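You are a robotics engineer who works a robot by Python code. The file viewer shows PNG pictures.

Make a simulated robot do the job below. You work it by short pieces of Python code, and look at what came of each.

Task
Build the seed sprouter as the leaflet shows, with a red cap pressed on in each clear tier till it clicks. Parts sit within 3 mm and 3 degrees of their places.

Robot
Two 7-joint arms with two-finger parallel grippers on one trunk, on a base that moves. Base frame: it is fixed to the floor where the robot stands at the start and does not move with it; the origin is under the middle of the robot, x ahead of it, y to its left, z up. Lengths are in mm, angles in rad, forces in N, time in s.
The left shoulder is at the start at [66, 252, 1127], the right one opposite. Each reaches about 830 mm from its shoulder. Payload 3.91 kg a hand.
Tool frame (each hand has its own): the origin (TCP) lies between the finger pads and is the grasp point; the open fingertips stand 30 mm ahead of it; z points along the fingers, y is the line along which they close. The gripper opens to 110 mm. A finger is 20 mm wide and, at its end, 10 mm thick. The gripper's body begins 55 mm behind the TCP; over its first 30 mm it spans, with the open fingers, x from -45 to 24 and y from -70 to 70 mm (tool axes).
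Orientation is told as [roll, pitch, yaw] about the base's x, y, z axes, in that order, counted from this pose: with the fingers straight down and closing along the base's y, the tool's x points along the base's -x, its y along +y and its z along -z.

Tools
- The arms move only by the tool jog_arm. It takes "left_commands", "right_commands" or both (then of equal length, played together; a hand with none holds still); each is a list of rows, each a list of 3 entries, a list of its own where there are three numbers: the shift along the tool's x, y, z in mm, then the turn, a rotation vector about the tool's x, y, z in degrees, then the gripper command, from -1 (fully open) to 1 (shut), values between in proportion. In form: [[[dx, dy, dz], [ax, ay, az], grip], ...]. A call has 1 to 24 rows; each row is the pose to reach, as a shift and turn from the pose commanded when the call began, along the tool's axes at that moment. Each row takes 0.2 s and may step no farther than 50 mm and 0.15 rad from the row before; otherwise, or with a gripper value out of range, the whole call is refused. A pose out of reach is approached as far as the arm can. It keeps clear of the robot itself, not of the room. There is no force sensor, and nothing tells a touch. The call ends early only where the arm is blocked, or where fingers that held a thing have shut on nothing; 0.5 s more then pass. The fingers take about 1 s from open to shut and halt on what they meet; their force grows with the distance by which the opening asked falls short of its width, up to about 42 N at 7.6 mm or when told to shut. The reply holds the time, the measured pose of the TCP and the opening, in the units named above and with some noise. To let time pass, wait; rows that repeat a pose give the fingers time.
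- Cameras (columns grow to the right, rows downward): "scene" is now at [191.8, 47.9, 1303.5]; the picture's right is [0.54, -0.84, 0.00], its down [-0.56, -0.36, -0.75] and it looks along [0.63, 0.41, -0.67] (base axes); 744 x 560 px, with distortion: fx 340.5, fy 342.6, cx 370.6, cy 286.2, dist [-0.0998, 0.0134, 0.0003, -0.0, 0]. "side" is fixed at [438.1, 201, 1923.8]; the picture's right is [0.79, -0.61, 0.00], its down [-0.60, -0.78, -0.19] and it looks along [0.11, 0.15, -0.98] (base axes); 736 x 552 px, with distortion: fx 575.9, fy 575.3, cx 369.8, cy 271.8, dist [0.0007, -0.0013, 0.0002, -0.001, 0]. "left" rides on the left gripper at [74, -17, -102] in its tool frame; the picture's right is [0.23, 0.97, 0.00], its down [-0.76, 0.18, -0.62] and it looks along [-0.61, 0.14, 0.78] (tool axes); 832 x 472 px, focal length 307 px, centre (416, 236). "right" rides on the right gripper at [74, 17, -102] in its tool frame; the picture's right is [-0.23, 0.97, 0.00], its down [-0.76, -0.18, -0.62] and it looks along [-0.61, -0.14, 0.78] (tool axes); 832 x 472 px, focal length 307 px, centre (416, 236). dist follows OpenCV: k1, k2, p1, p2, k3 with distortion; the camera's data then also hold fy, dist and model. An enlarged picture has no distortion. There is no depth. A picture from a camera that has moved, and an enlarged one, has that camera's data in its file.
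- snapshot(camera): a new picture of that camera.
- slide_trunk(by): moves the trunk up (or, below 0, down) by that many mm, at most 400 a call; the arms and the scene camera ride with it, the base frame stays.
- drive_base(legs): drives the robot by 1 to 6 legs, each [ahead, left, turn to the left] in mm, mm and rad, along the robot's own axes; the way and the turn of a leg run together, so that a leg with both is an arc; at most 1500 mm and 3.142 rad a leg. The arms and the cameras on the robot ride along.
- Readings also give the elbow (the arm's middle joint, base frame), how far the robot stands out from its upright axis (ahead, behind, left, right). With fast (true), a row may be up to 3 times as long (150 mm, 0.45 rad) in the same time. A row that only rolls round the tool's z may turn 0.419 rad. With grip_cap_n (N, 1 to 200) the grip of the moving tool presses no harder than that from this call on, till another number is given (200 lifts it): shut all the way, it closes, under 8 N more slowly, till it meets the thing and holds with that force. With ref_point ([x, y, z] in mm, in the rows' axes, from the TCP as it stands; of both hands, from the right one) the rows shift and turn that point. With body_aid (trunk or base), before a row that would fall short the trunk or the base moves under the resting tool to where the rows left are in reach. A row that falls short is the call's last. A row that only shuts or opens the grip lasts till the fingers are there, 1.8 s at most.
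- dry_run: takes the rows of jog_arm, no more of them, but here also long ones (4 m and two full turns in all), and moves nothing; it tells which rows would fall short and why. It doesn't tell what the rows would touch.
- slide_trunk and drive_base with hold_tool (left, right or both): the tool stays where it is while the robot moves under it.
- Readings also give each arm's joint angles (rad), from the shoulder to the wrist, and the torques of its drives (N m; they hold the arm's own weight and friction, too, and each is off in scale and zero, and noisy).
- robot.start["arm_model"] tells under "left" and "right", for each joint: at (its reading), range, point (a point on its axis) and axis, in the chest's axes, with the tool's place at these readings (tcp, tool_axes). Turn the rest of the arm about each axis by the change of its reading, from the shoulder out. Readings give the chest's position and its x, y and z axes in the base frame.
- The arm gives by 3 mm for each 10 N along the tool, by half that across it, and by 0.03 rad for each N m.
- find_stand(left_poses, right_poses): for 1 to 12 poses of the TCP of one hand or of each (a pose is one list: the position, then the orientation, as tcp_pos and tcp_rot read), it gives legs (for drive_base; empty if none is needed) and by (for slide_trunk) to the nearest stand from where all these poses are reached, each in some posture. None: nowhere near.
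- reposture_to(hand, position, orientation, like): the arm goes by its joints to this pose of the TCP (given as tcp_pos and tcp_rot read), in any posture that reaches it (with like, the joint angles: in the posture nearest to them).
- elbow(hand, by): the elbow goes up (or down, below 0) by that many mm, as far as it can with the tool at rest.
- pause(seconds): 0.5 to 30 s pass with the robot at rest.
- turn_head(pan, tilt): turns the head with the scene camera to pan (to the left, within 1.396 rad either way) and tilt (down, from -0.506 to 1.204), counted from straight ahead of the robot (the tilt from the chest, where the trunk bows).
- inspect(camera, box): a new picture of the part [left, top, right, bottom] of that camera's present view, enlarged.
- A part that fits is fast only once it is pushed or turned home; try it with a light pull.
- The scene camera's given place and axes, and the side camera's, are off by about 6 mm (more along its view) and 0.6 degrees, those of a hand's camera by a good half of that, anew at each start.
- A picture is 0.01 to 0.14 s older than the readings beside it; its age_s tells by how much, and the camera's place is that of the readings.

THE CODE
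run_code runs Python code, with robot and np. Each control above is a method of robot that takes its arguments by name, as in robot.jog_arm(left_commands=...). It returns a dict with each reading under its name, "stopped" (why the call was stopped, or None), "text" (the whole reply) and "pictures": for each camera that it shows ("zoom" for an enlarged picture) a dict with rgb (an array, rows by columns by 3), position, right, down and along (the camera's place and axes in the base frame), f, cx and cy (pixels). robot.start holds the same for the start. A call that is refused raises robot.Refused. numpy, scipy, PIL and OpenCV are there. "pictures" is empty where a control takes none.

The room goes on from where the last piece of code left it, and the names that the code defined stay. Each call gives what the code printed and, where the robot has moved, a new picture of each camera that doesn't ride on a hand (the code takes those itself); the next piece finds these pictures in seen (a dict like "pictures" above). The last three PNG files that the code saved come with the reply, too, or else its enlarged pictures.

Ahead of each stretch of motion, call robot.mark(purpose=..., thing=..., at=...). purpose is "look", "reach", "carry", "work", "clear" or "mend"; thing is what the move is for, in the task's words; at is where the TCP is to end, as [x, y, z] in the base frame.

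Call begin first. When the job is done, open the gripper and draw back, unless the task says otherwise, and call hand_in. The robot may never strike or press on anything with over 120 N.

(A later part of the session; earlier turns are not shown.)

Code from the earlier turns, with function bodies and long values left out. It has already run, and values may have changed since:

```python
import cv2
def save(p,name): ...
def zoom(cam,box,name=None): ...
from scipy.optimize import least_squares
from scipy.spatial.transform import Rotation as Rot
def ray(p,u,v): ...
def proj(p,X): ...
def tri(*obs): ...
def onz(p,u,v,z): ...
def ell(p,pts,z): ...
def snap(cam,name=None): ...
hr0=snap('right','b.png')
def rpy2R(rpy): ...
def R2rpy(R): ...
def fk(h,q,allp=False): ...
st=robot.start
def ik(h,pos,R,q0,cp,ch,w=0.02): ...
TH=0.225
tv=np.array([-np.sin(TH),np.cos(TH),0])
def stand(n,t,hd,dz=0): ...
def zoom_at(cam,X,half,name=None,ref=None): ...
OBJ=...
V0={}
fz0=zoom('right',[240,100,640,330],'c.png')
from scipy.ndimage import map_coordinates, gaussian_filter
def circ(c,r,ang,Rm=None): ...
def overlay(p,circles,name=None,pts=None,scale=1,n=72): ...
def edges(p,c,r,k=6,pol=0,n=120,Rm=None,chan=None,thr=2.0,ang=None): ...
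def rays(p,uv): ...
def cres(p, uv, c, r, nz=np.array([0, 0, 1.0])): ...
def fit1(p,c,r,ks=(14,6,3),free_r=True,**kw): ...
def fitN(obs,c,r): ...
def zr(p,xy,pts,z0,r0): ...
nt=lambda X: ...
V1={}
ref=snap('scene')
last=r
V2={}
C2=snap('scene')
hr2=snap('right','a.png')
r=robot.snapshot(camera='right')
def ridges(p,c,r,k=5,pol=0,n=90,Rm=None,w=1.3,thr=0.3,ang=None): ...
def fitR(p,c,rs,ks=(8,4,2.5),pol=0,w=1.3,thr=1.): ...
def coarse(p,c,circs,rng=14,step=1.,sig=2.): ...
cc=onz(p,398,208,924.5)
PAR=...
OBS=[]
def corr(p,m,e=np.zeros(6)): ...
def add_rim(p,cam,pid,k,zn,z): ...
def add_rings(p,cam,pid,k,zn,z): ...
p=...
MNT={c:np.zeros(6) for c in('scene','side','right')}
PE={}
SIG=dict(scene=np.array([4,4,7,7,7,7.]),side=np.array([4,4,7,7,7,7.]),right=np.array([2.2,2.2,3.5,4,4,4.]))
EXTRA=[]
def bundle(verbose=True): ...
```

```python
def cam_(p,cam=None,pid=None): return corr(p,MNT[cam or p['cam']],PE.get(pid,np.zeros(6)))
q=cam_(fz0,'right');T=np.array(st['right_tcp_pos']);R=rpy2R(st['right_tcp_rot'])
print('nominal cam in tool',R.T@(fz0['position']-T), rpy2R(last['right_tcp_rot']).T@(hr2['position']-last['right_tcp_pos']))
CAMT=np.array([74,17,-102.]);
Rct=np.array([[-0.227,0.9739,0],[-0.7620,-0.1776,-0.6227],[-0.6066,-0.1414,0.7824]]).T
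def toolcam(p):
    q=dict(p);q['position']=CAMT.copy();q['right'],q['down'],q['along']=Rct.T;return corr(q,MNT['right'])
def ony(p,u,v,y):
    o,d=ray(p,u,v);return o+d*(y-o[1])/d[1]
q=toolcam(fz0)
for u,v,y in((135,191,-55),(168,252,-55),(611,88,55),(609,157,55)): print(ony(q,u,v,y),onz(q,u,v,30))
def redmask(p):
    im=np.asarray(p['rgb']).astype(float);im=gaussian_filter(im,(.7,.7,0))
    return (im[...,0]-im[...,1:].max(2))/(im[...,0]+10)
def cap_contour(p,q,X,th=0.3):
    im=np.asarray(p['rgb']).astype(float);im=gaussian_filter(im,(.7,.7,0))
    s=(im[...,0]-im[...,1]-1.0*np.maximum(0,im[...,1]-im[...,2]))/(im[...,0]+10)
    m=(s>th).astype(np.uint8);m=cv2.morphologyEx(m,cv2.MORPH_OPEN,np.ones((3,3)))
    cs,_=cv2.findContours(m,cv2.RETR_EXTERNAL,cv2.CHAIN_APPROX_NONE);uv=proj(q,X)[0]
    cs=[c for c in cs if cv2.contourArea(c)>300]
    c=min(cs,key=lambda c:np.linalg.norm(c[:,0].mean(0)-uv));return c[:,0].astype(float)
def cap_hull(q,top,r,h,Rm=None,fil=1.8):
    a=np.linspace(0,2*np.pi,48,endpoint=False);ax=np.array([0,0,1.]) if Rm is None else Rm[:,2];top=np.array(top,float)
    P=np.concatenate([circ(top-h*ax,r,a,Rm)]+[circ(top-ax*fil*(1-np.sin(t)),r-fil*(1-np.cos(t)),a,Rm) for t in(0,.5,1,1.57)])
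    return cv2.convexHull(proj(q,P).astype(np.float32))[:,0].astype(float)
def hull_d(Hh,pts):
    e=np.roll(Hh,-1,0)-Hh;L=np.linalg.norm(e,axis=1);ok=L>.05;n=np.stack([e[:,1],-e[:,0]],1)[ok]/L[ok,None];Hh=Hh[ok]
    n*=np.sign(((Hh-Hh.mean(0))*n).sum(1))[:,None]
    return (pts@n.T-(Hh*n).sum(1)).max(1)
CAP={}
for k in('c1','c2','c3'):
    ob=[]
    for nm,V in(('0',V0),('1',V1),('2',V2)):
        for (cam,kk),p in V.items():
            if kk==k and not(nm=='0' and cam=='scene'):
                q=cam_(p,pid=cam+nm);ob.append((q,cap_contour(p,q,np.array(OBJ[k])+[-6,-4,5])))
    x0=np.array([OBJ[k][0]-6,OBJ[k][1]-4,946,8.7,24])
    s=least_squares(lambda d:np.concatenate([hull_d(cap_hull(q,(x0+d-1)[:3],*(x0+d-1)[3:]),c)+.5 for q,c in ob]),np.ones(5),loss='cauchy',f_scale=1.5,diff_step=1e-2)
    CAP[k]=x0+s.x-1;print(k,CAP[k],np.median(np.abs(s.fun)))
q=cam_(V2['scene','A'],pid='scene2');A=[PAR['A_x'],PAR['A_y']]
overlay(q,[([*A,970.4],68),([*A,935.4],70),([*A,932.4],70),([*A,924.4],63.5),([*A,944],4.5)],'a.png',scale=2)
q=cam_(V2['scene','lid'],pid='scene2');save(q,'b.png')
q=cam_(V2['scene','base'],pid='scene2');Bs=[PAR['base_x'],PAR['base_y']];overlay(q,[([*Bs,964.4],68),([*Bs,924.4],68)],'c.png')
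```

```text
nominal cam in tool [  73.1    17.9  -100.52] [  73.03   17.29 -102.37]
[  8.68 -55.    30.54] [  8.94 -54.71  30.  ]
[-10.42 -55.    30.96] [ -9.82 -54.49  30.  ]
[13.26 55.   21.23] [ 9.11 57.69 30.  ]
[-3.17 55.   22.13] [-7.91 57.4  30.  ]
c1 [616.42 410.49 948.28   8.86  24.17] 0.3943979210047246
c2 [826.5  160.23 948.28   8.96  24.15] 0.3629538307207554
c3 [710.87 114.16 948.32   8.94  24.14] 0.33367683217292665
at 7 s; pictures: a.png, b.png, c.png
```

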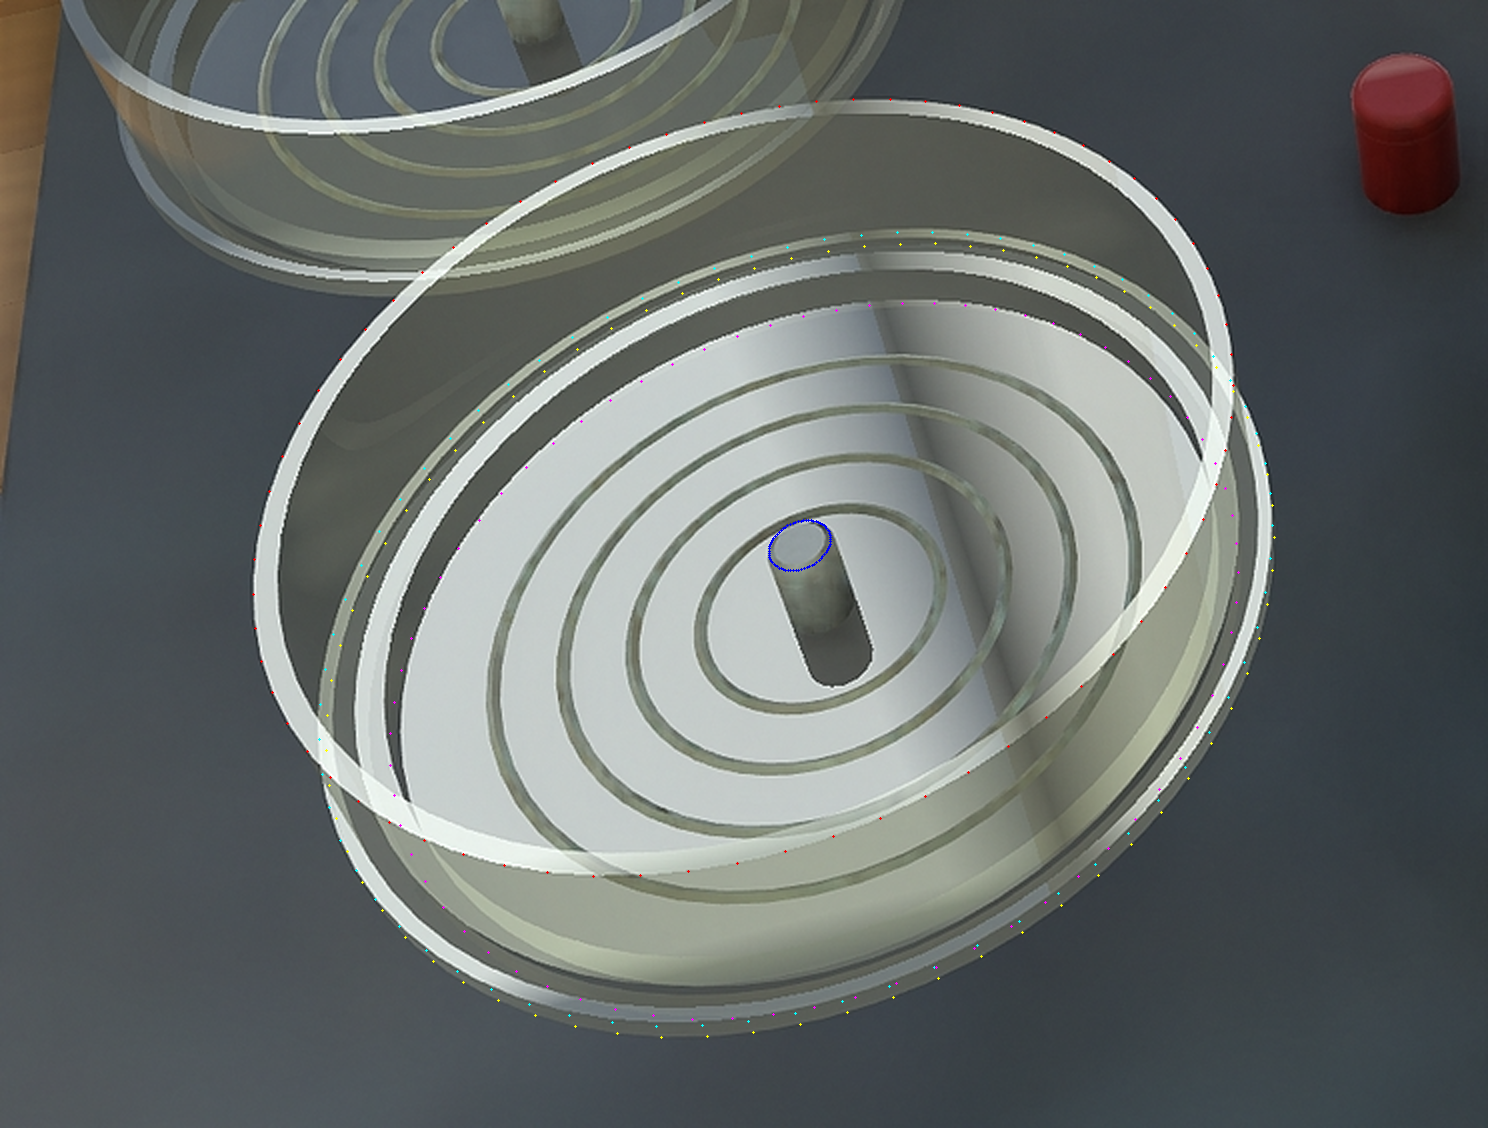

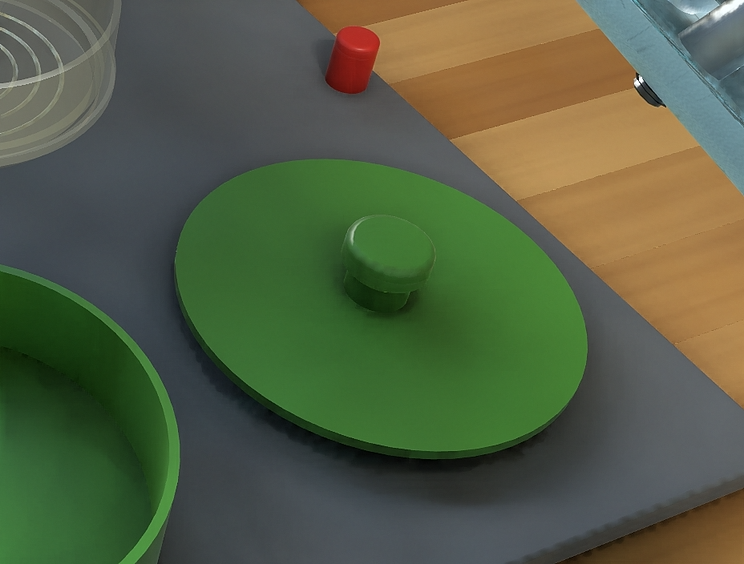

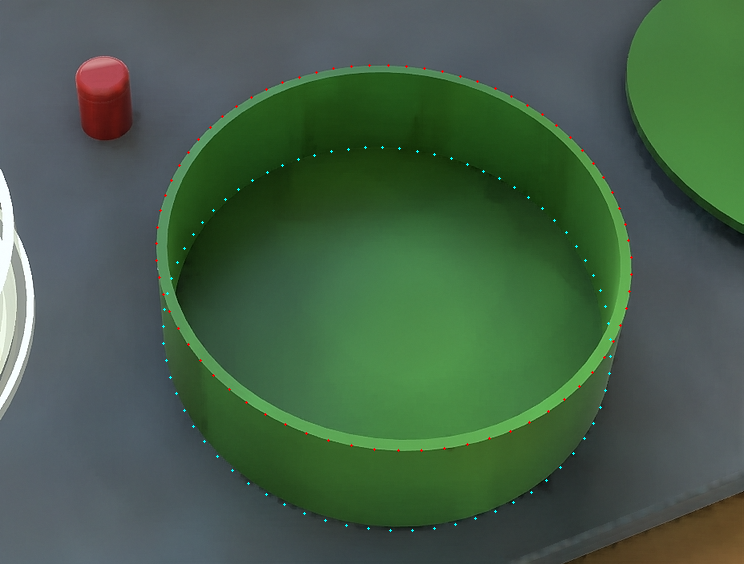

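```python
from scipy.spatial.transform import Slerp
CMD=dict(p=np.array([401.7,517.0,1204.8]),R=rpy2R([0,-0.001,0.429]),g=-1.)
gw=lambda w:float(1-2*w/110)
RT=rpy2R([0,0,TH])
def path(pts,rad=40):
    pts=[np.array(p,float) for p in pts];out=[pts[0]]
    for i in range(1,len(pts)-1):
        a,b,c=pts[i-1:i+2];la,lc=np.linalg.norm(a-b),np.linalg.norm(c-b)
        ra=min(rad,la*(.5 if i>1 else .9));rc=min(rad,lc*(.5 if i<len(pts)-2 else .9))
        p0=b+(a-b)/la*ra;p2=b+(c-b)/lc*rc
        out+=[(1-t)**2*p0+2*t*(1-t)*b+t*t*p2 for t in np.linspace(0,1,12)]
    out.append(pts[-1]);P=np.array(out);s=np.r_[0,np.cumsum(np.linalg.norm(np.diff(P,axis=0),axis=1))];return P,s
def plan(pts,R=None,g=None,step=32,n=None,rad=40,gfrom=0.):
    R=CMD['R'] if R is None else R;g=CMD['g'] if g is None else g
    P,s=path([CMD['p']]+list(pts),rad);rv=Rot.from_matrix(CMD['R'].T@R).as_rotvec()
    n=n or int(min(24,max(2,np.ceil(s[-1]*1.35/step),np.ceil(np.linalg.norm(rv)*1.35/.12))))
    rows=[]
    for i in range(1,n+1):
        t=i/n;u=.4*t+.6*(1-np.cos(np.pi*t))/2
        p=np.array([np.interp(u*s[-1],s,P[:,j]) for j in range(3)])
        gg=CMD['g']+(g-CMD['g'])*float(np.clip((t-gfrom)/(.85-gfrom),0,1))
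        rows.append([[float(v) for v in CMD['R'].T@(p-CMD['p'])],[float(v) for v in np.degrees(rv*u)],float(gg)])
    return rows,P[-1],R,g
LOG=[]
def report(r):
    global last;last=r;LOG.append((dict(CMD),r))
    print('t',r['clock'],'stopped',r['stopped'],'| cmd',CMD['p'],'meas',r['right_tcp_pos'],r['right_tcp_rot'],'w',r['right_grip_width'])
    print('   q',r['right_joint angles'],'tau',r['right_joint torques'],'chest',r['chest position'])
    if r['stopped']: print(r['text'])
def go(pts,R=None,g=None,step=32,n=None,rad=40,gfrom=0.,**kw):
    rows,p,R,g=plan(pts,R,g,step,n,rad,gfrom)
    r=robot.jog_arm(right_commands=rows,**kw);CMD.update(p=p,R=R,g=g);report(r);return r
def grip(g,**kw):
    r=robot.jog_arm(right_commands=[[[0,0,0],[0,0,0],float(g)]],**kw);CMD['g']=g;report(r);return r
def mark(purpose,thing,at): robot.mark(purpose=purpose,thing=thing,at=[float(v) for v in at])
gA=np.array([PAR['A_x'],PAR['A_y'],PAR['zt']+5])-66.4*tv
pre=gA+[0,0,45]
rows,*_=plan([pre+[-15,8,60],pre],RT,gw(36),step=40)
print(robot.dry_run(right_commands=rows)['text'])
mark('reach','clear tier',gA)
r=go([pre+[-15,8,60],pre],RT,gw(36),step=40)
hr3=snap('right','a.png')
```

```text
every row is in reach
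t 8.8 stopped None | cmd [ 550.64  440.07 1020.36] meas [549.4, 439.5, 1019.3] [-0.001, 0.0, 0.227] w 35.9
   q [2.269, 0.592, -1.59, 1.868, 1.772, -1.618, 1.485] tau [12.97, -1.67, 10.91, -0.8, 0.14, -0.23, -0.09] chest [114.4, 380.1, 1137.1]
at 9 s; pictures: scene, side, a.png
```

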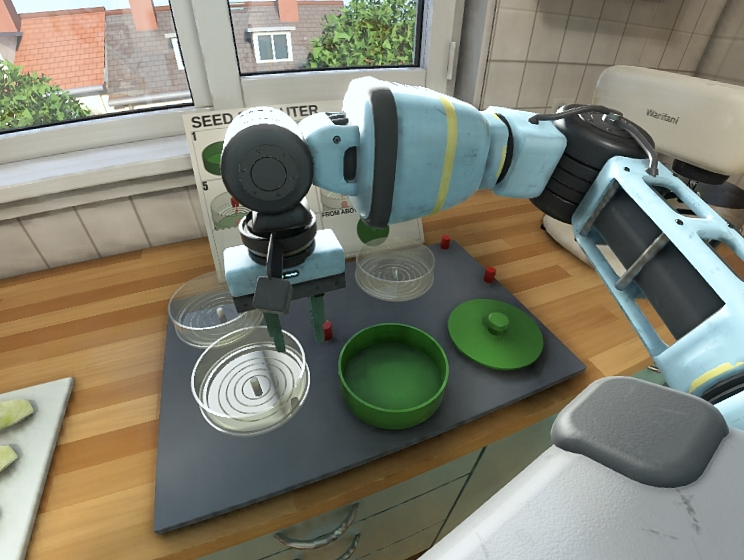

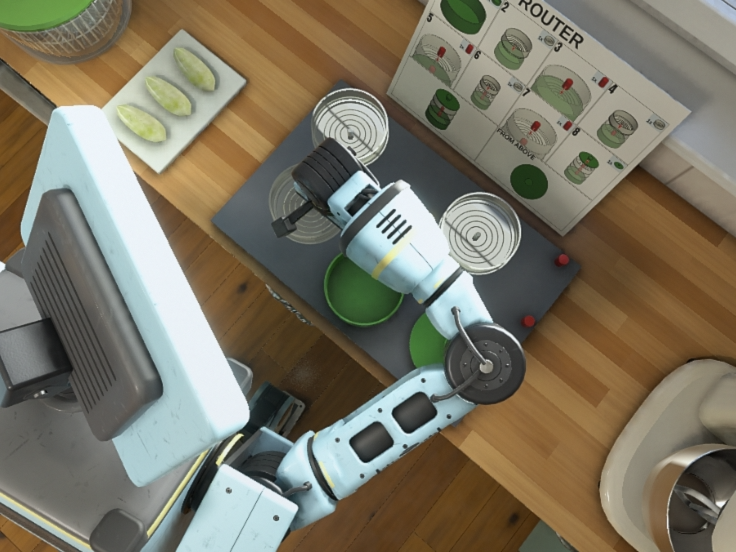

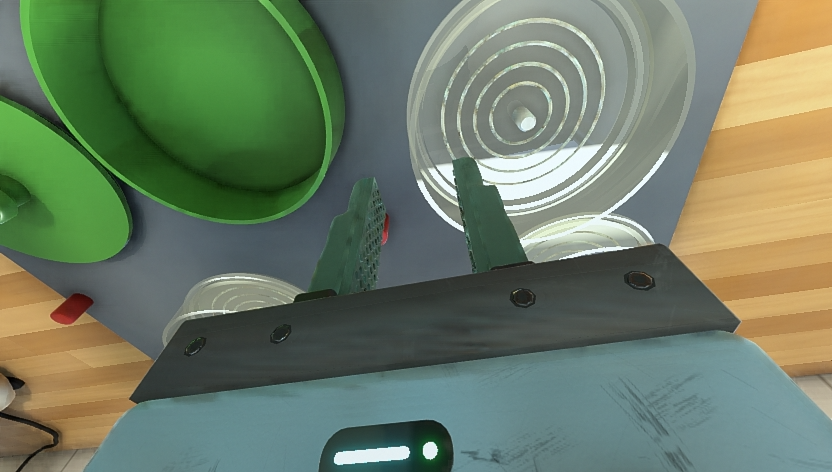

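```python
V3={}
V3['A']=zoom('right',[330,0,770,250]);V3['base']=zoom('right',[0,0,420,238])
fz3=zoom('right',[335,135,505,231],'a.png')
sz3=zoom('scene',[235,270,360,364],'b.png')
add_rim(V3['A'],'right','right3','A','zt',PAR['zt']);add_rings(V3['A'],'right','right3','A','zr',PAR['zr'])
add_rim(V3['base'],'right','right3','base','zb',PAR['zb'])
f,s=bundle()
print(rpy2R(last['right_tcp_rot']).T@(hr3['position']-last['right_tcp_pos']))
```

```text
right right3 A ro [534.91 501.97 970.36] 67.68 53 0.38
right right3 A ri [534.91 501.45 970.36] 65.12 48 0.45
right right3 A rings [534.92 502.91 928.54] [90, 88, 68, 52] 0.75
right right3 base ro [522.75 328.95 964.4 ] 67.64 75 0.26
right right3 base ri [522.79 329.02 964.4 ] 64.51 78 0.29
cost 163.0796227233257
base_x 524.25(0.7), base_y 329.41(0.7), A_x 536.01(0.8), A_y 504.83(0.8), B_x 675.08(0.9), B_y 573.62(0.8), C_x 737.96(0.8), C_y 283.96(0.8), lid_x 585.00(100.0), lid_y 162.00(100.0), zb 964.07(1.7), zt 970.04(1.7), zr 928.19(1.7), ro 67.94(0.1), ri 64.86(0.1), r1 17.94(0.1), r2 27.91(0.1), r3 37.86(0.1), r4 47.83(0.1), c1_x 623.00(100.0), c1_y 413.00(100.0), c2_x 834.00(100.0), c2_y 160.00(100.0), c3_x 716.00(100.0), c3_y 114.00(100.0), zc 940.00(100.0)
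scene [-0.73  4.16  2.48  7.21  2.25 -6.94] [0.79 1.34 1.18 0.59 1.13 0.91]
side [-0.03  3.17  4.92 -2.87 -0.55 -5.91] [1.17 1.21 1.68 1.21 1.23 1.41]
right [ 0.36  2.19 -0.1   4.39  5.26  1.1 ] [0.73 1.11 1.45 1.05 0.84 0.97]
right0 [-0.09  0.2  -0.31 -0.14  0.39  0.31]
right2 [ 0.02 -0.08  0.57  0.1   0.37  0.64]
right3 [ 0.08 -0.05 -0.26  0.21 -0.55 -0.91]
scene0 [ 0.01  0.06 -0.09  0.13 -0.01  0.  ]
scene1 [ 0.05 -0.06  0.   -0.15  0.07  0.06]
scene2 [-0.07  0.04  0.09  0.12 -0.04 -0.15]
side0 [-0.    0.03  0.02 -0.04 -0.01 -0.08]
[  71.81   16.48 -101.62]
at 9 s; pictures: a.png, b.png
```

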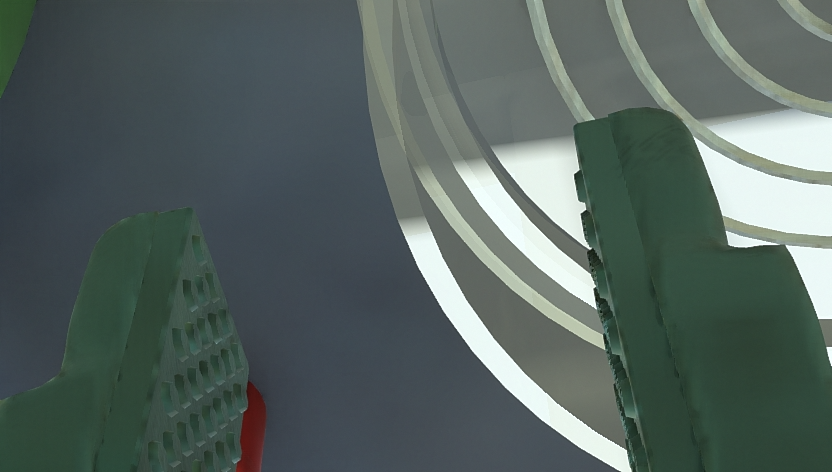

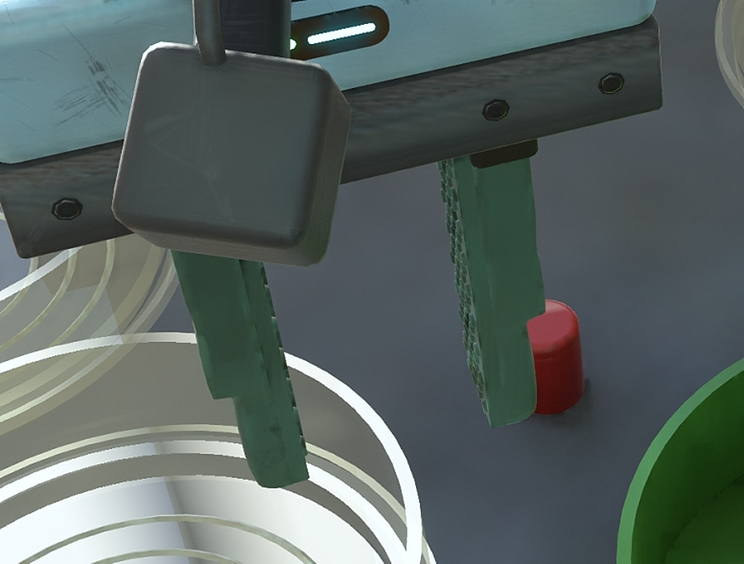

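```python
q=toolcam(fz3)
for u,v in((191,208),(248,372),(574,125)): print(onz(q,u,v,30))
def tool_from_cam(p):
    Rc=np.stack([p['right'],p['down'],p['along']],1);U,_,Vt=np.linalg.svd(Rc@Rct.T);R=U@Vt
    return np.array(p['position'])-R@CAMT,R
T,R=tool_from_cam(fz3);print(T,R2rpy(R));print(tool_from_cam(hr2)[0],tool_from_cam(hr0)[0])
qa=cam_(fz3,'right','right3');qb=cam_(sz3,'scene','scene2')
print(sz3['position'],C2['position'],np.array(sz3['along'])*100,np.array(C2['along'])*100)
for a,b in(((191,208),(490,427)),((574,125),(309,479))):
    X,e=tri((qa,*a),(qb,*b));print(R.T@(X-T),e, R.T@(onz(qb,*b,T[2]-30)-T))
# near corners from the two openings
qa=toolcam(fz0);qb=toolcam(fz3)
def f(x):
    out=[]
    for q,w,pts in((qa,110.1,((135,191,1,-1),(168,252,-1,-1),(611,88,1,1),(609,157,-1,1))),(qb,35.9,((191,208,1,-1),(248,372,-1,-1),(574,125,1,1)))):
        for u,v,sx,sy in pts: out+=list((proj(q,np.array([x[0]+sx*x[3],x[1]+sy*(w/2+x[4]),x[2]]))[0]-[u,v])*150/q['f'])
    return out
s=least_squares(f,[0,0,30,9,0]);print(s.x,s.fun)
```

```text
[  9.25 -17.62  30.  ]
[-10.54 -17.65  30.  ]
[ 9.33 20.39 30.  ]
[ 551.77  439.36 1019.01] [-0.   -0.    0.22]
[ 402.31  517.96 1205.34] [ 366.53    5.31 1203.82]
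[ 267.1  396.6 1306.6] [ 266.9  396.7 1306.7] [ 76.07 -11.25 -63.93] [ 76.08 -11.26 -63.92]
[ 10.34 -17.05  28.06] [0.09, 0.09] [  8.68 -17.21  29.99]
[ 9.85 20.32 29.26] [0.08, 0.08] [ 9.22 20.24 29.98]
[-0.05  1.55 29.96  9.26  1.06] [-0.03 -0.22 -0.31 -0.33 -0.11  0.    0.19  1.29  0.17  0.02 -0.16 -0.96  0.2   0.09]
at 9 s; pictures: none, as the robot has not moved
```

```python
FO=np.array([0,1.5,0])
def fpose(p):
    T,R=tool_from_cam(p);return T+R@FO,R
gA=np.array([PAR['A_x'],PAR['A_y'],PAR['zt']+5])-66.4*tv
OFF=fpose(fz3)[0]-CMD['p'];print(OFF)
mark('reach','clear tier',gA-OFF)
go([gA-OFF],n=3)
grip(1)
h=snap('right','a.png');print(fpose(h)[0],R2rpy(fpose(h)[1])*1000,gA)
sz=zoom_at('scene',[PAR['A_x'],PAR['A_y'],945],85,'b.png')
hz=zoom('right',[340,0,832,290],'c.png')
```

```text
[ 0.8   0.76 -1.35]
t 9.8 stopped None | cmd [550.03 439.35 976.39] meas [548.1, 439.9, 976.5] [-0.001, 0.0, 0.229] w 35.9
   q [2.217, 0.595, -1.649, 1.897, 1.702, -1.543, 1.501] tau [12.67, -0.7, 10.55, 0.12, 0.07, 0.0, -0.11] chest [114.5, 380.2, 1136.6]
t 10.6 stopped None | cmd [550.03 439.35 976.39] meas [548.1, 439.9, 976.5] [-0.001, 0.0, 0.227] w 2.8
   q [2.217, 0.595, -1.649, 1.899, 1.702, -1.541, 1.501] tau [12.38, -0.37, 10.79, -0.11, 0.19, -0.11, -0.15] chest [114.5, 380.2, 1136.6]
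[549.46 440.57 976.12] [ -0.86  -1.43 224.04] [550.83 440.11 975.04]
at 11 s; pictures: scene, side, a.png, b.png, c.png
```

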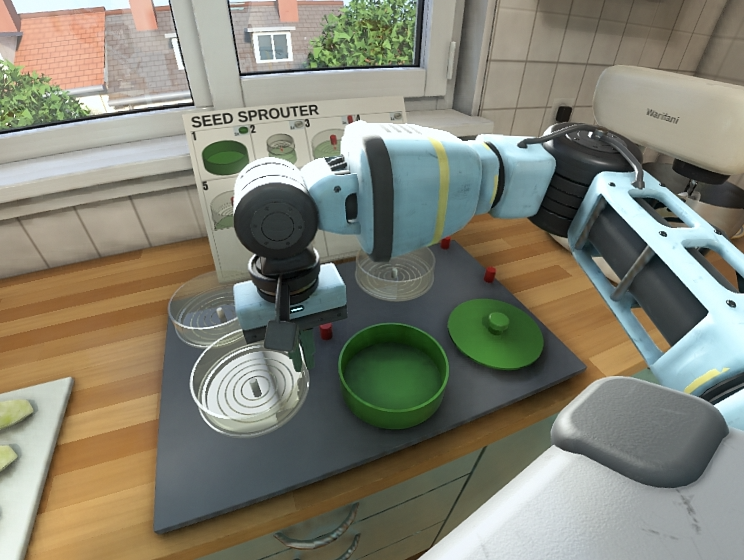

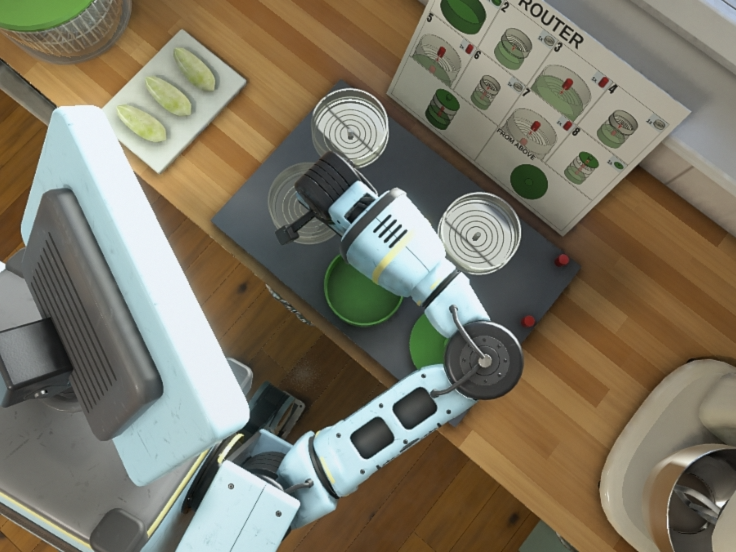

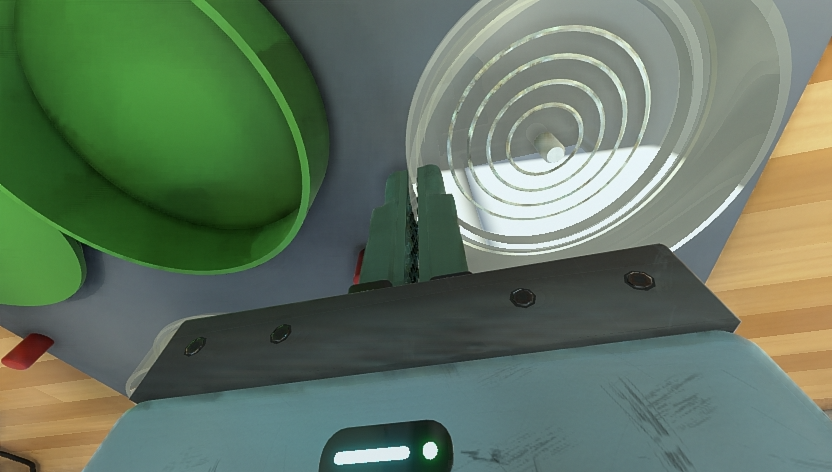

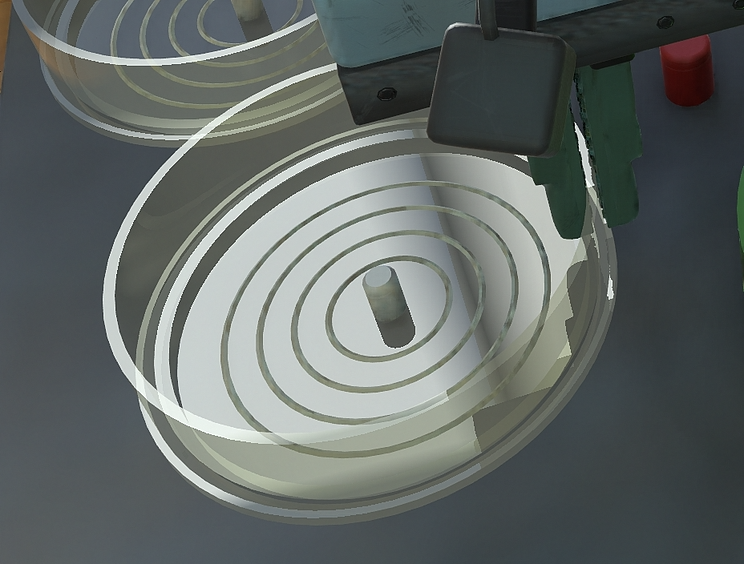

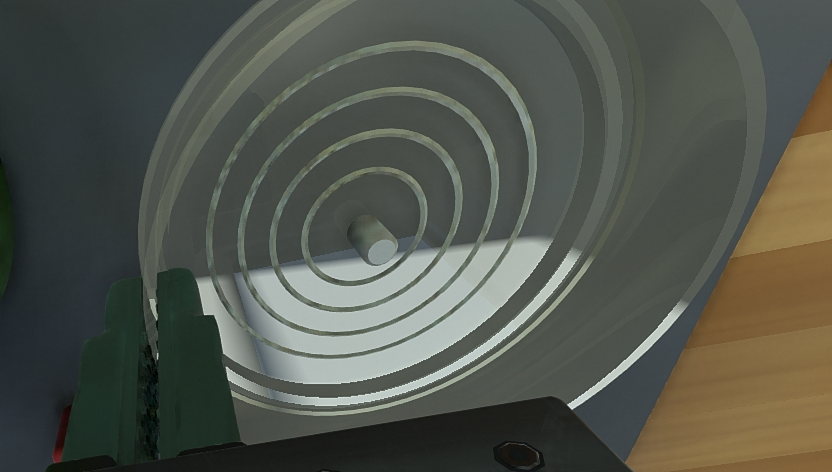

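```python
RO,RI=67.94,64.86;RS=[17.94,27.91,37.86,47.83];DZR=-41.85
def tR(x): return Rot.from_rotvec([x[3]/1000,x[4]/1000,0]).as_matrix()
def fit_tier(qs,c0,ks=(9,5,3,2.5),rings=True,tilt0=(0,0),fixz=False,pre=True,rng=6):
    # c0: centre of the rim's top
    x=np.r_[c0,tilt0].astype(float)
    if pre: x[:2]=coarse(qs[0],x,[(x[2],RO),(x[2],RI)]+([(x[2]+DZR,r) for r in RS] if rings else []),rng=rng,step=.5)
    x00=x.copy()
    for k in ks:
        Rm=tR(x);ob=[]
        for i,q in enumerate(qs):
            for r,pol in((RO,-1),(RI,1)): ob.append((i,0,r,edges(q,x[:3],r,k=k,pol=pol,Rm=Rm,chan=[0,1,0],thr=1.5),1.))
            if rings:
                for r in RS: ob.append((i,DZR,r,ridges(q,x[:3]+DZR*Rm[:,2],r,k=k,Rm=Rm,thr=1.,n=60),.7))
        ob=[o for o in ob if len(o[3])>5]
        def f(x):
            nz=tR(x)[:,2]
            return np.concatenate([cres(qs[i],E,x[:3]+dz*nz,r,nz)*w for i,dz,r,E,w in ob])
        if fixz:
            s=least_squares(lambda y:f(np.r_[y,x00[2:]]),x[:2],loss='cauchy',f_scale=max(.5,k/5));x=np.r_[s.x,x00[2:]]
        else:
            s=least_squares(f,x,loss='cauchy',f_scale=max(.5,k/5));x=s.x
    return x,round(float(np.median(np.abs(s.fun))),2),len(s.fun)
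def tier_overlay(q,x,name,extra=[]):
    Rm=tR(x);c=x[:3];n=Rm[:,2]
    overlay(q,[(c,RO,Rm),(c,RI,Rm),(c+DZR*n,RS[0],Rm),(c+DZR*n,RS[3],Rm)]+extra,name)
qs=[cam_(sz,'scene'),cam_(hz,'right')]
c0=[PAR['A_x'],PAR['A_y'],PAR['zt']]
xa=fit_tier(qs,c0);print(xa,fit_tier(qs[:1],c0),fit_tier(qs[1:],c0))
inh=xa[0][:3]-CMD['p'];print('in hand',inh,RT.T@(xa[0][:3]-fpose(h)[0]))
seat=np.array([PAR['base_x'],PAR['base_y'],PAR['zb']+38])-inh
mark('carry','clear tier',seat)
p0=CMD['p'].copy()
go([p0+[0,0,72],np.r_[seat[:2],p0[2]+72],seat+[0,0,16]],rad=28,step=32)
sz=zoom_at('scene',[PAR['base_x'],PAR['base_y'],980],100,'a.png')
hz=zoom('right',[340,0,832,290],'b.png');print(fpose(hz)[0]-CMD['p'],R2rpy(fpose(hz)[1])*1000)
qs=[cam_(sz,'scene'),cam_(hz,'right')];c0=CMD['p']+inh
xa=fit_tier(qs,c0);print(c0,xa,fit_tier(qs[:1],c0),fit_tier(qs[1:],c0))
```

```text
(array([534.44, 505.22, 969.7 ,   3.05,  -4.6 ]), 0.53, 649) (array([533.92, 505.39, 970.92,  -2.  ,   2.51]), 0.25, 399) (array([534.52, 504.86, 970.09,  -0.08,   0.92]), 0.43, 351)
in hand [-15.58  65.87  -6.69] [ 0.21 66.36  6.42]
t 13.3 stopped None | cmd [ 539.83  263.54 1024.76] meas [539.7, 265.4, 1023.9] [-0.004, 0.002, 0.228] w 3.1
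   q [2.316, 1.141, -1.567, 2.244, 1.808, -1.695, 1.323] tau [9.19, -4.25, 9.56, -0.83, 0.07, 0.05, -0.09] chest [114.4, 380.1, 1136.7]
[ 0.11  2.64 -1.06] [ -5.65  -0.17 226.82]
[ 524.25  329.41 1018.07] (array([ 524.65,  330.25, 1017.39,   -8.43,   -0.44]), 0.43, 793) (array([ 524.3 ,  330.23, 1017.75,   -7.04,    0.7 ]), 0.24, 439) (array([ 524.63,  330.41, 1017.49,  -10.83,   -5.77]), 0.61, 351)
at 13 s; pictures: scene, side, a.png, b.png
```

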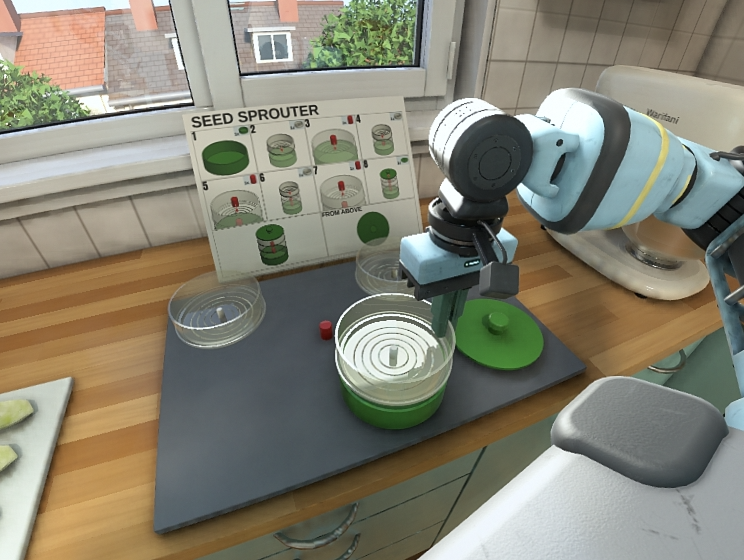

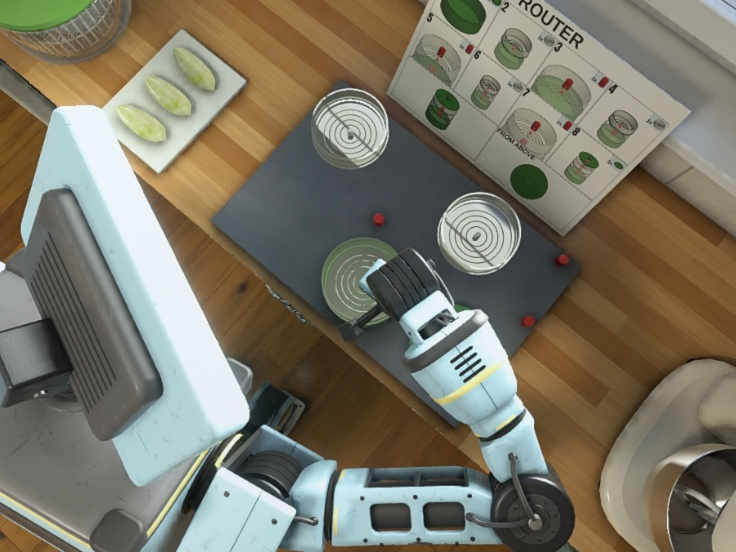

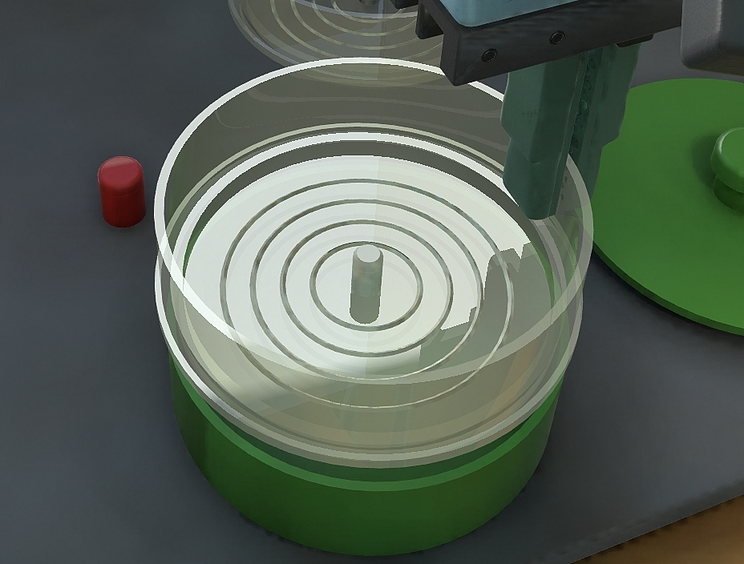

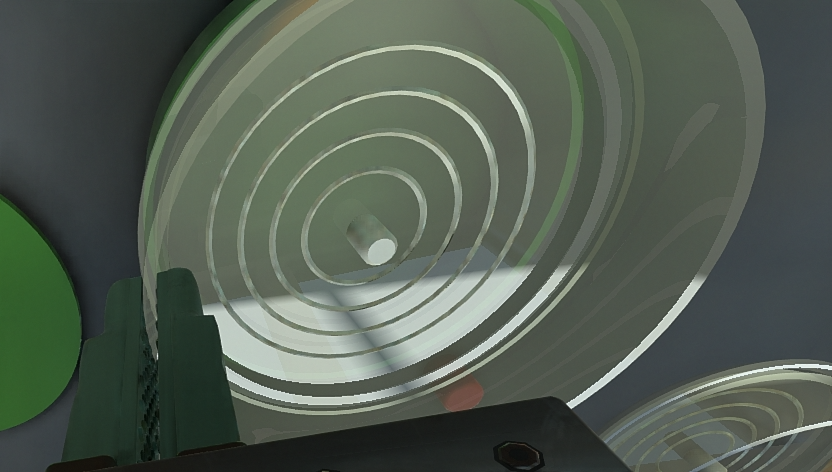

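```python
tg=CMD['p']+[-.15,-.5,-16.3]
mark('carry','clear tier',tg)
go([tg],n=4)
def look_tier(c0,names=('a.png','b.png'),half=100):
    global sz,hz,qs
    sz=zoom_at('scene',np.array(c0)-[0,0,35],half,names[0]);hz=zoom('right',[340,0,832,290],names[1]);print('F',fpose(hz)[0],fpose(hz)[0]-CMD['p'],R2rpy(fpose(hz)[1])*1000)
    qs=[cam_(sz,'scene'),cam_(hz,'right')]
    a,b,c=fit_tier(qs,c0),fit_tier(qs[:1],c0),fit_tier(qs[1:],c0);print('both',a,'\nscene',b,'\nhand',c);return a[0],b[0],c[0]
x=look_tier(CMD['p']+inh)
```

```text
t 14.4 stopped None | cmd [ 539.68  263.04 1008.46] meas [538.9, 263.9, 1011.0] [0.012, -0.008, 0.224] w 3.1
   q [2.285, 1.159, -1.576, 2.26, 1.77, -1.656, 1.316] tau [7.94, -3.72, 8.38, -0.62, 0.2, -0.11, -0.12] chest [114.0, 380.0, 1136.8]
F [ 537.86  265.   1010.23] [-1.82  1.96  1.77] [ 11.85  -9.47 225.05]
both (array([ 524.95,  330.17, 1005.28,   13.98,   -3.03]), 0.39, 642) 
scene (array([ 524.95,  330.2 , 1005.35,   15.84,   -3.77]), 0.24, 449) 
hand (array([ 523.38,  329.59, 1005.64,    8.29,    3.14]), 0.32, 321)
at 14 s; pictures: scene, side, a.png, b.png
```

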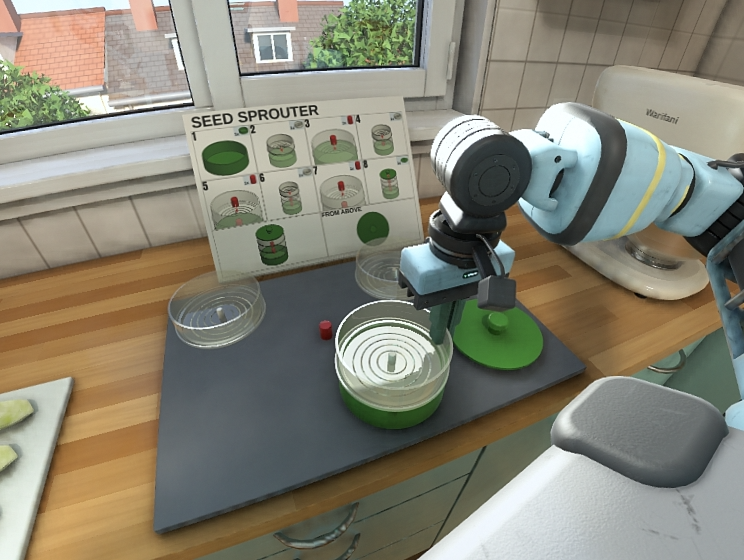

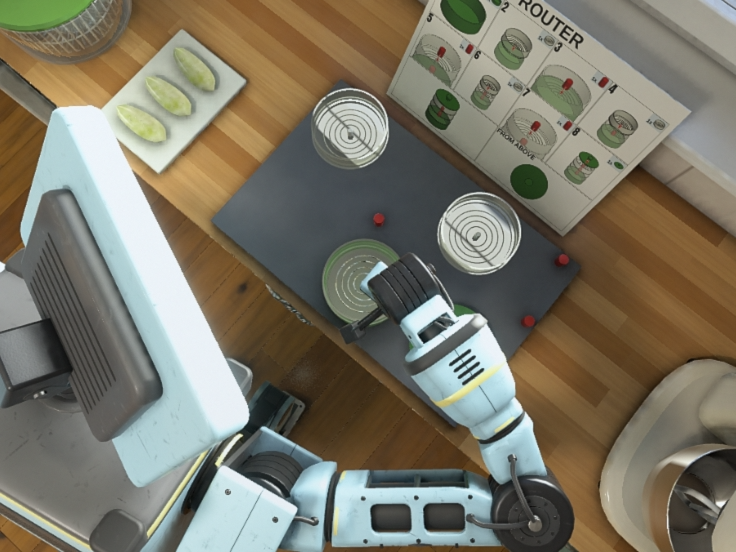

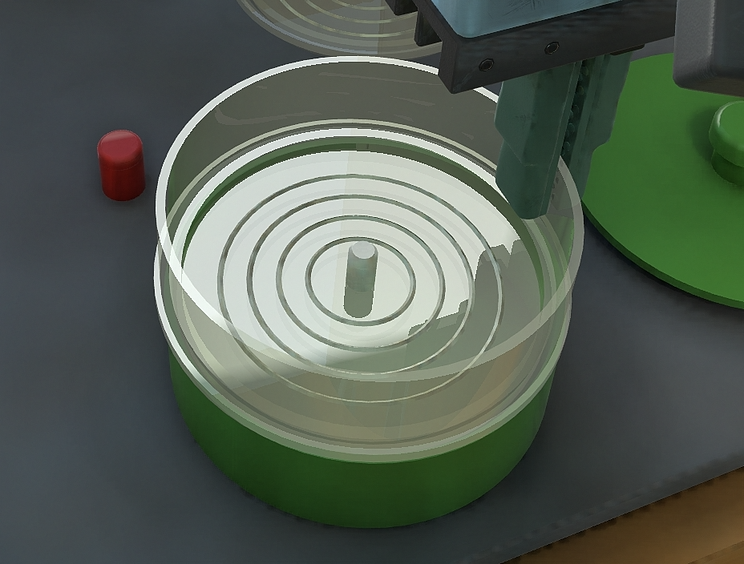

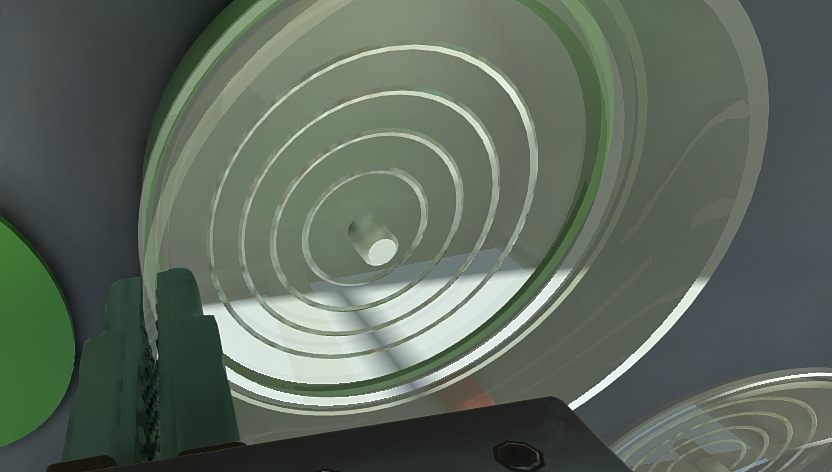

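```python
def unwrap(q,c,r,zs,angs,Rm=None):
    out=[]
    im=np.asarray(q['rgb']).astype(float);n=np.array([0,0,1.]) if Rm is None else Rm[:,2]
    for z in zs:
        uv=proj(q,circ(np.array(c)+z*n,r,angs,Rm));out.append(np.stack([map_coordinates(im[...,i],[uv[:,1],uv[:,0]],order=1) for i in range(3)],1))
    return np.array(out)
q=cam_(V2['scene','A'],pid='scene2');c=[PAR['A_x'],PAR['A_y'],PAR['zt']]
zs=np.arange(-30,-48,-.5);a0=np.arctan2(q['position'][1]-c[1],q['position'][0]-c[0])
U=unwrap(q,c,69.9,zs,a0+np.linspace(-.5,.5,40));print(np.c_[zs,U.mean(1)])
z=zoom('scene',[330,355,455,435],'a.png')
z=zoom('right',[385,20,525,160],'b.png')
z=zoom('right',[620,40,800,200],'c.png')
```

```text
[[-30.    91.4   95.17  87.09]
 [-30.5  111.74 116.75 110.59]
 [-31.   127.51 133.67 129.68]
 [-31.5  124.54 131.36 128.45]
 [-32.   123.96 130.99 128.4 ]
 [-32.5  123.45 130.41 127.75]
 [-33.   123.73 130.54 127.66]
 [-33.5  128.07 134.24 130.77]
 [-34.   106.4  111.68 106.78]
 [-34.5   85.07  89.43  83.36]
 [-35.    88.47  92.25  85.71]
 [-35.5   89.18  92.73  86.23]
 [-36.    89.16  92.74  86.26]
 [-36.5   89.13  92.77  86.36]
 [-37.    89.18  92.89  86.98]
 [-37.5   91.29  95.35  91.08]
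 [-38.    76.06  80.89  80.06]
 [-38.5   57.11  62.66  65.54]
 [-39.    58.52  64.61  69.49]
 [-39.5   59.06  65.25  70.91]
 [-40.    58.83  65.04  70.83]
 [-40.5   58.94  65.18  70.85]
 [-41.    58.94  65.32  70.91]
 [-41.5   58.95  65.36  70.85]
 [-42.    59.02  65.31  70.94]
 [-42.5   58.96  65.26  70.92]
 [-43.    59.1   65.45  70.92]
 [-43.5   59.19  65.54  70.77]
 [-44.    59.16  65.59  70.78]
 [-44.5   58.86  65.35  70.5 ]
 [-45.    58.95  65.33  70.43]
 [-45.5   58.89  65.13  70.37]
 [-46.    58.86  65.16  70.37]
 [-46.5   58.95  65.27  70.42]
 [-47.    58.99  65.27  70.4 ]
 [-47.5   58.96  65.25  70.41]]
at 14 s; pictures: a.png, b.png, c.png
```

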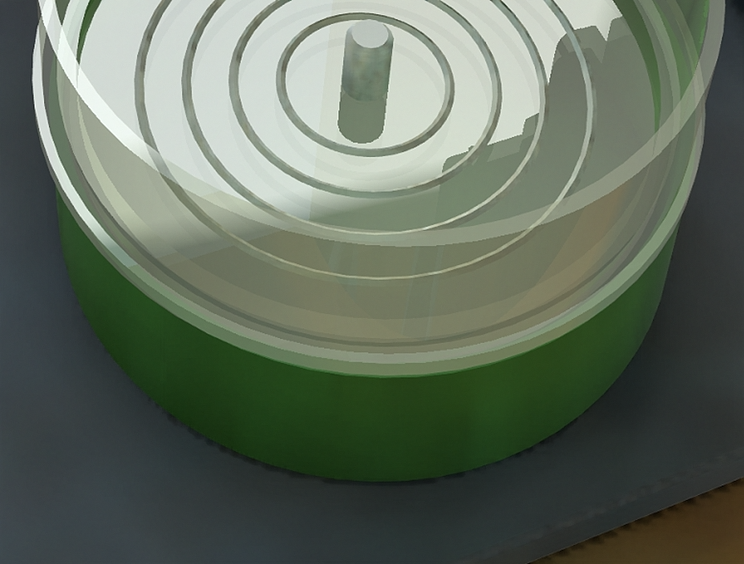

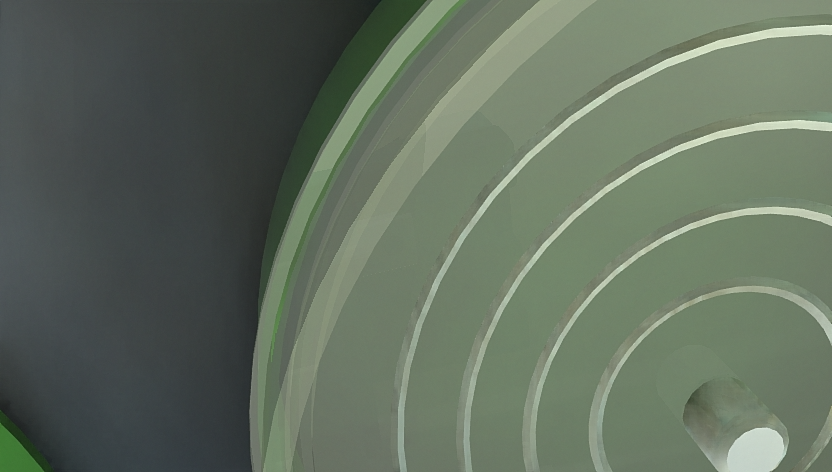

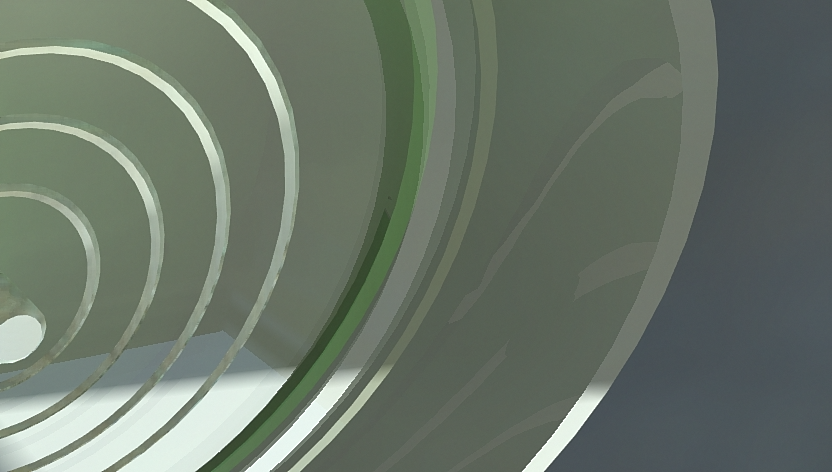

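```python
def base_xy(p,z=None):
    q=cam_(p,'scene');c=np.array([PAR['base_x'],PAR['base_y'],z or 925.]);a0=np.arctan2(q['position'][1]-c[1],q['position'][0]-c[0])
    for k in(10,4):
        E=edges(q,c,67.9,k=k,pol=-1,chan=[0,1,-1],ang=a0+np.linspace(-1.35,1.35,90),thr=1)
        s=least_squares(lambda x:cres(q,E,[*x,c[2]],67.9),c[:2],loss='cauchy');c[:2]=s.x
    return c[:2],round(float(np.median(np.abs(s.fun))),2)
print(base_xy(V2['scene','base']),base_xy(sz))
q=cam_(hz,'right')
# foot radius: outer edge of the floor disc seen from the hand camera
xx=x[2];Rm=tR(xx)
for dz in(-43,-44,-46):
    c=xx[:3]+dz*Rm[:,2]
    print(dz,[round(float(np.linalg.norm(onz(q,u,v,c[2])-c)),1) for u,v in((585,130),(560,230),(330,384),(480,328))])
for z_ in (964.07,):
    c=np.array([PAR['base_x'],PAR['base_y'],z_])
    print([round(float(np.linalg.norm(onz(cam_(z,'right'),u,v,z_)-c)),1) for u,v in((414,100),(424,100),(437,100),(456,100))])
overlay(q,[([PAR['base_x'],PAR['base_y'],PAR['zb']],RI),([PAR['base_x'],PAR['base_y'],PAR['zb']],RO)],'a.png',scale=2)
```

```text
(array([524.61, 329.21]), 0.25) (array([524.83, 329.79]), 0.25)
-43 [61.9, 62.7, 61.5, 63.5]
-44 [62.5, 63.5, 62.3, 64.5]
-46 [63.8, 65.2, 64.0, 66.5]
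[65.9, 67.2, 69.0, 71.6]
at 14 s; pictures: a.png
```

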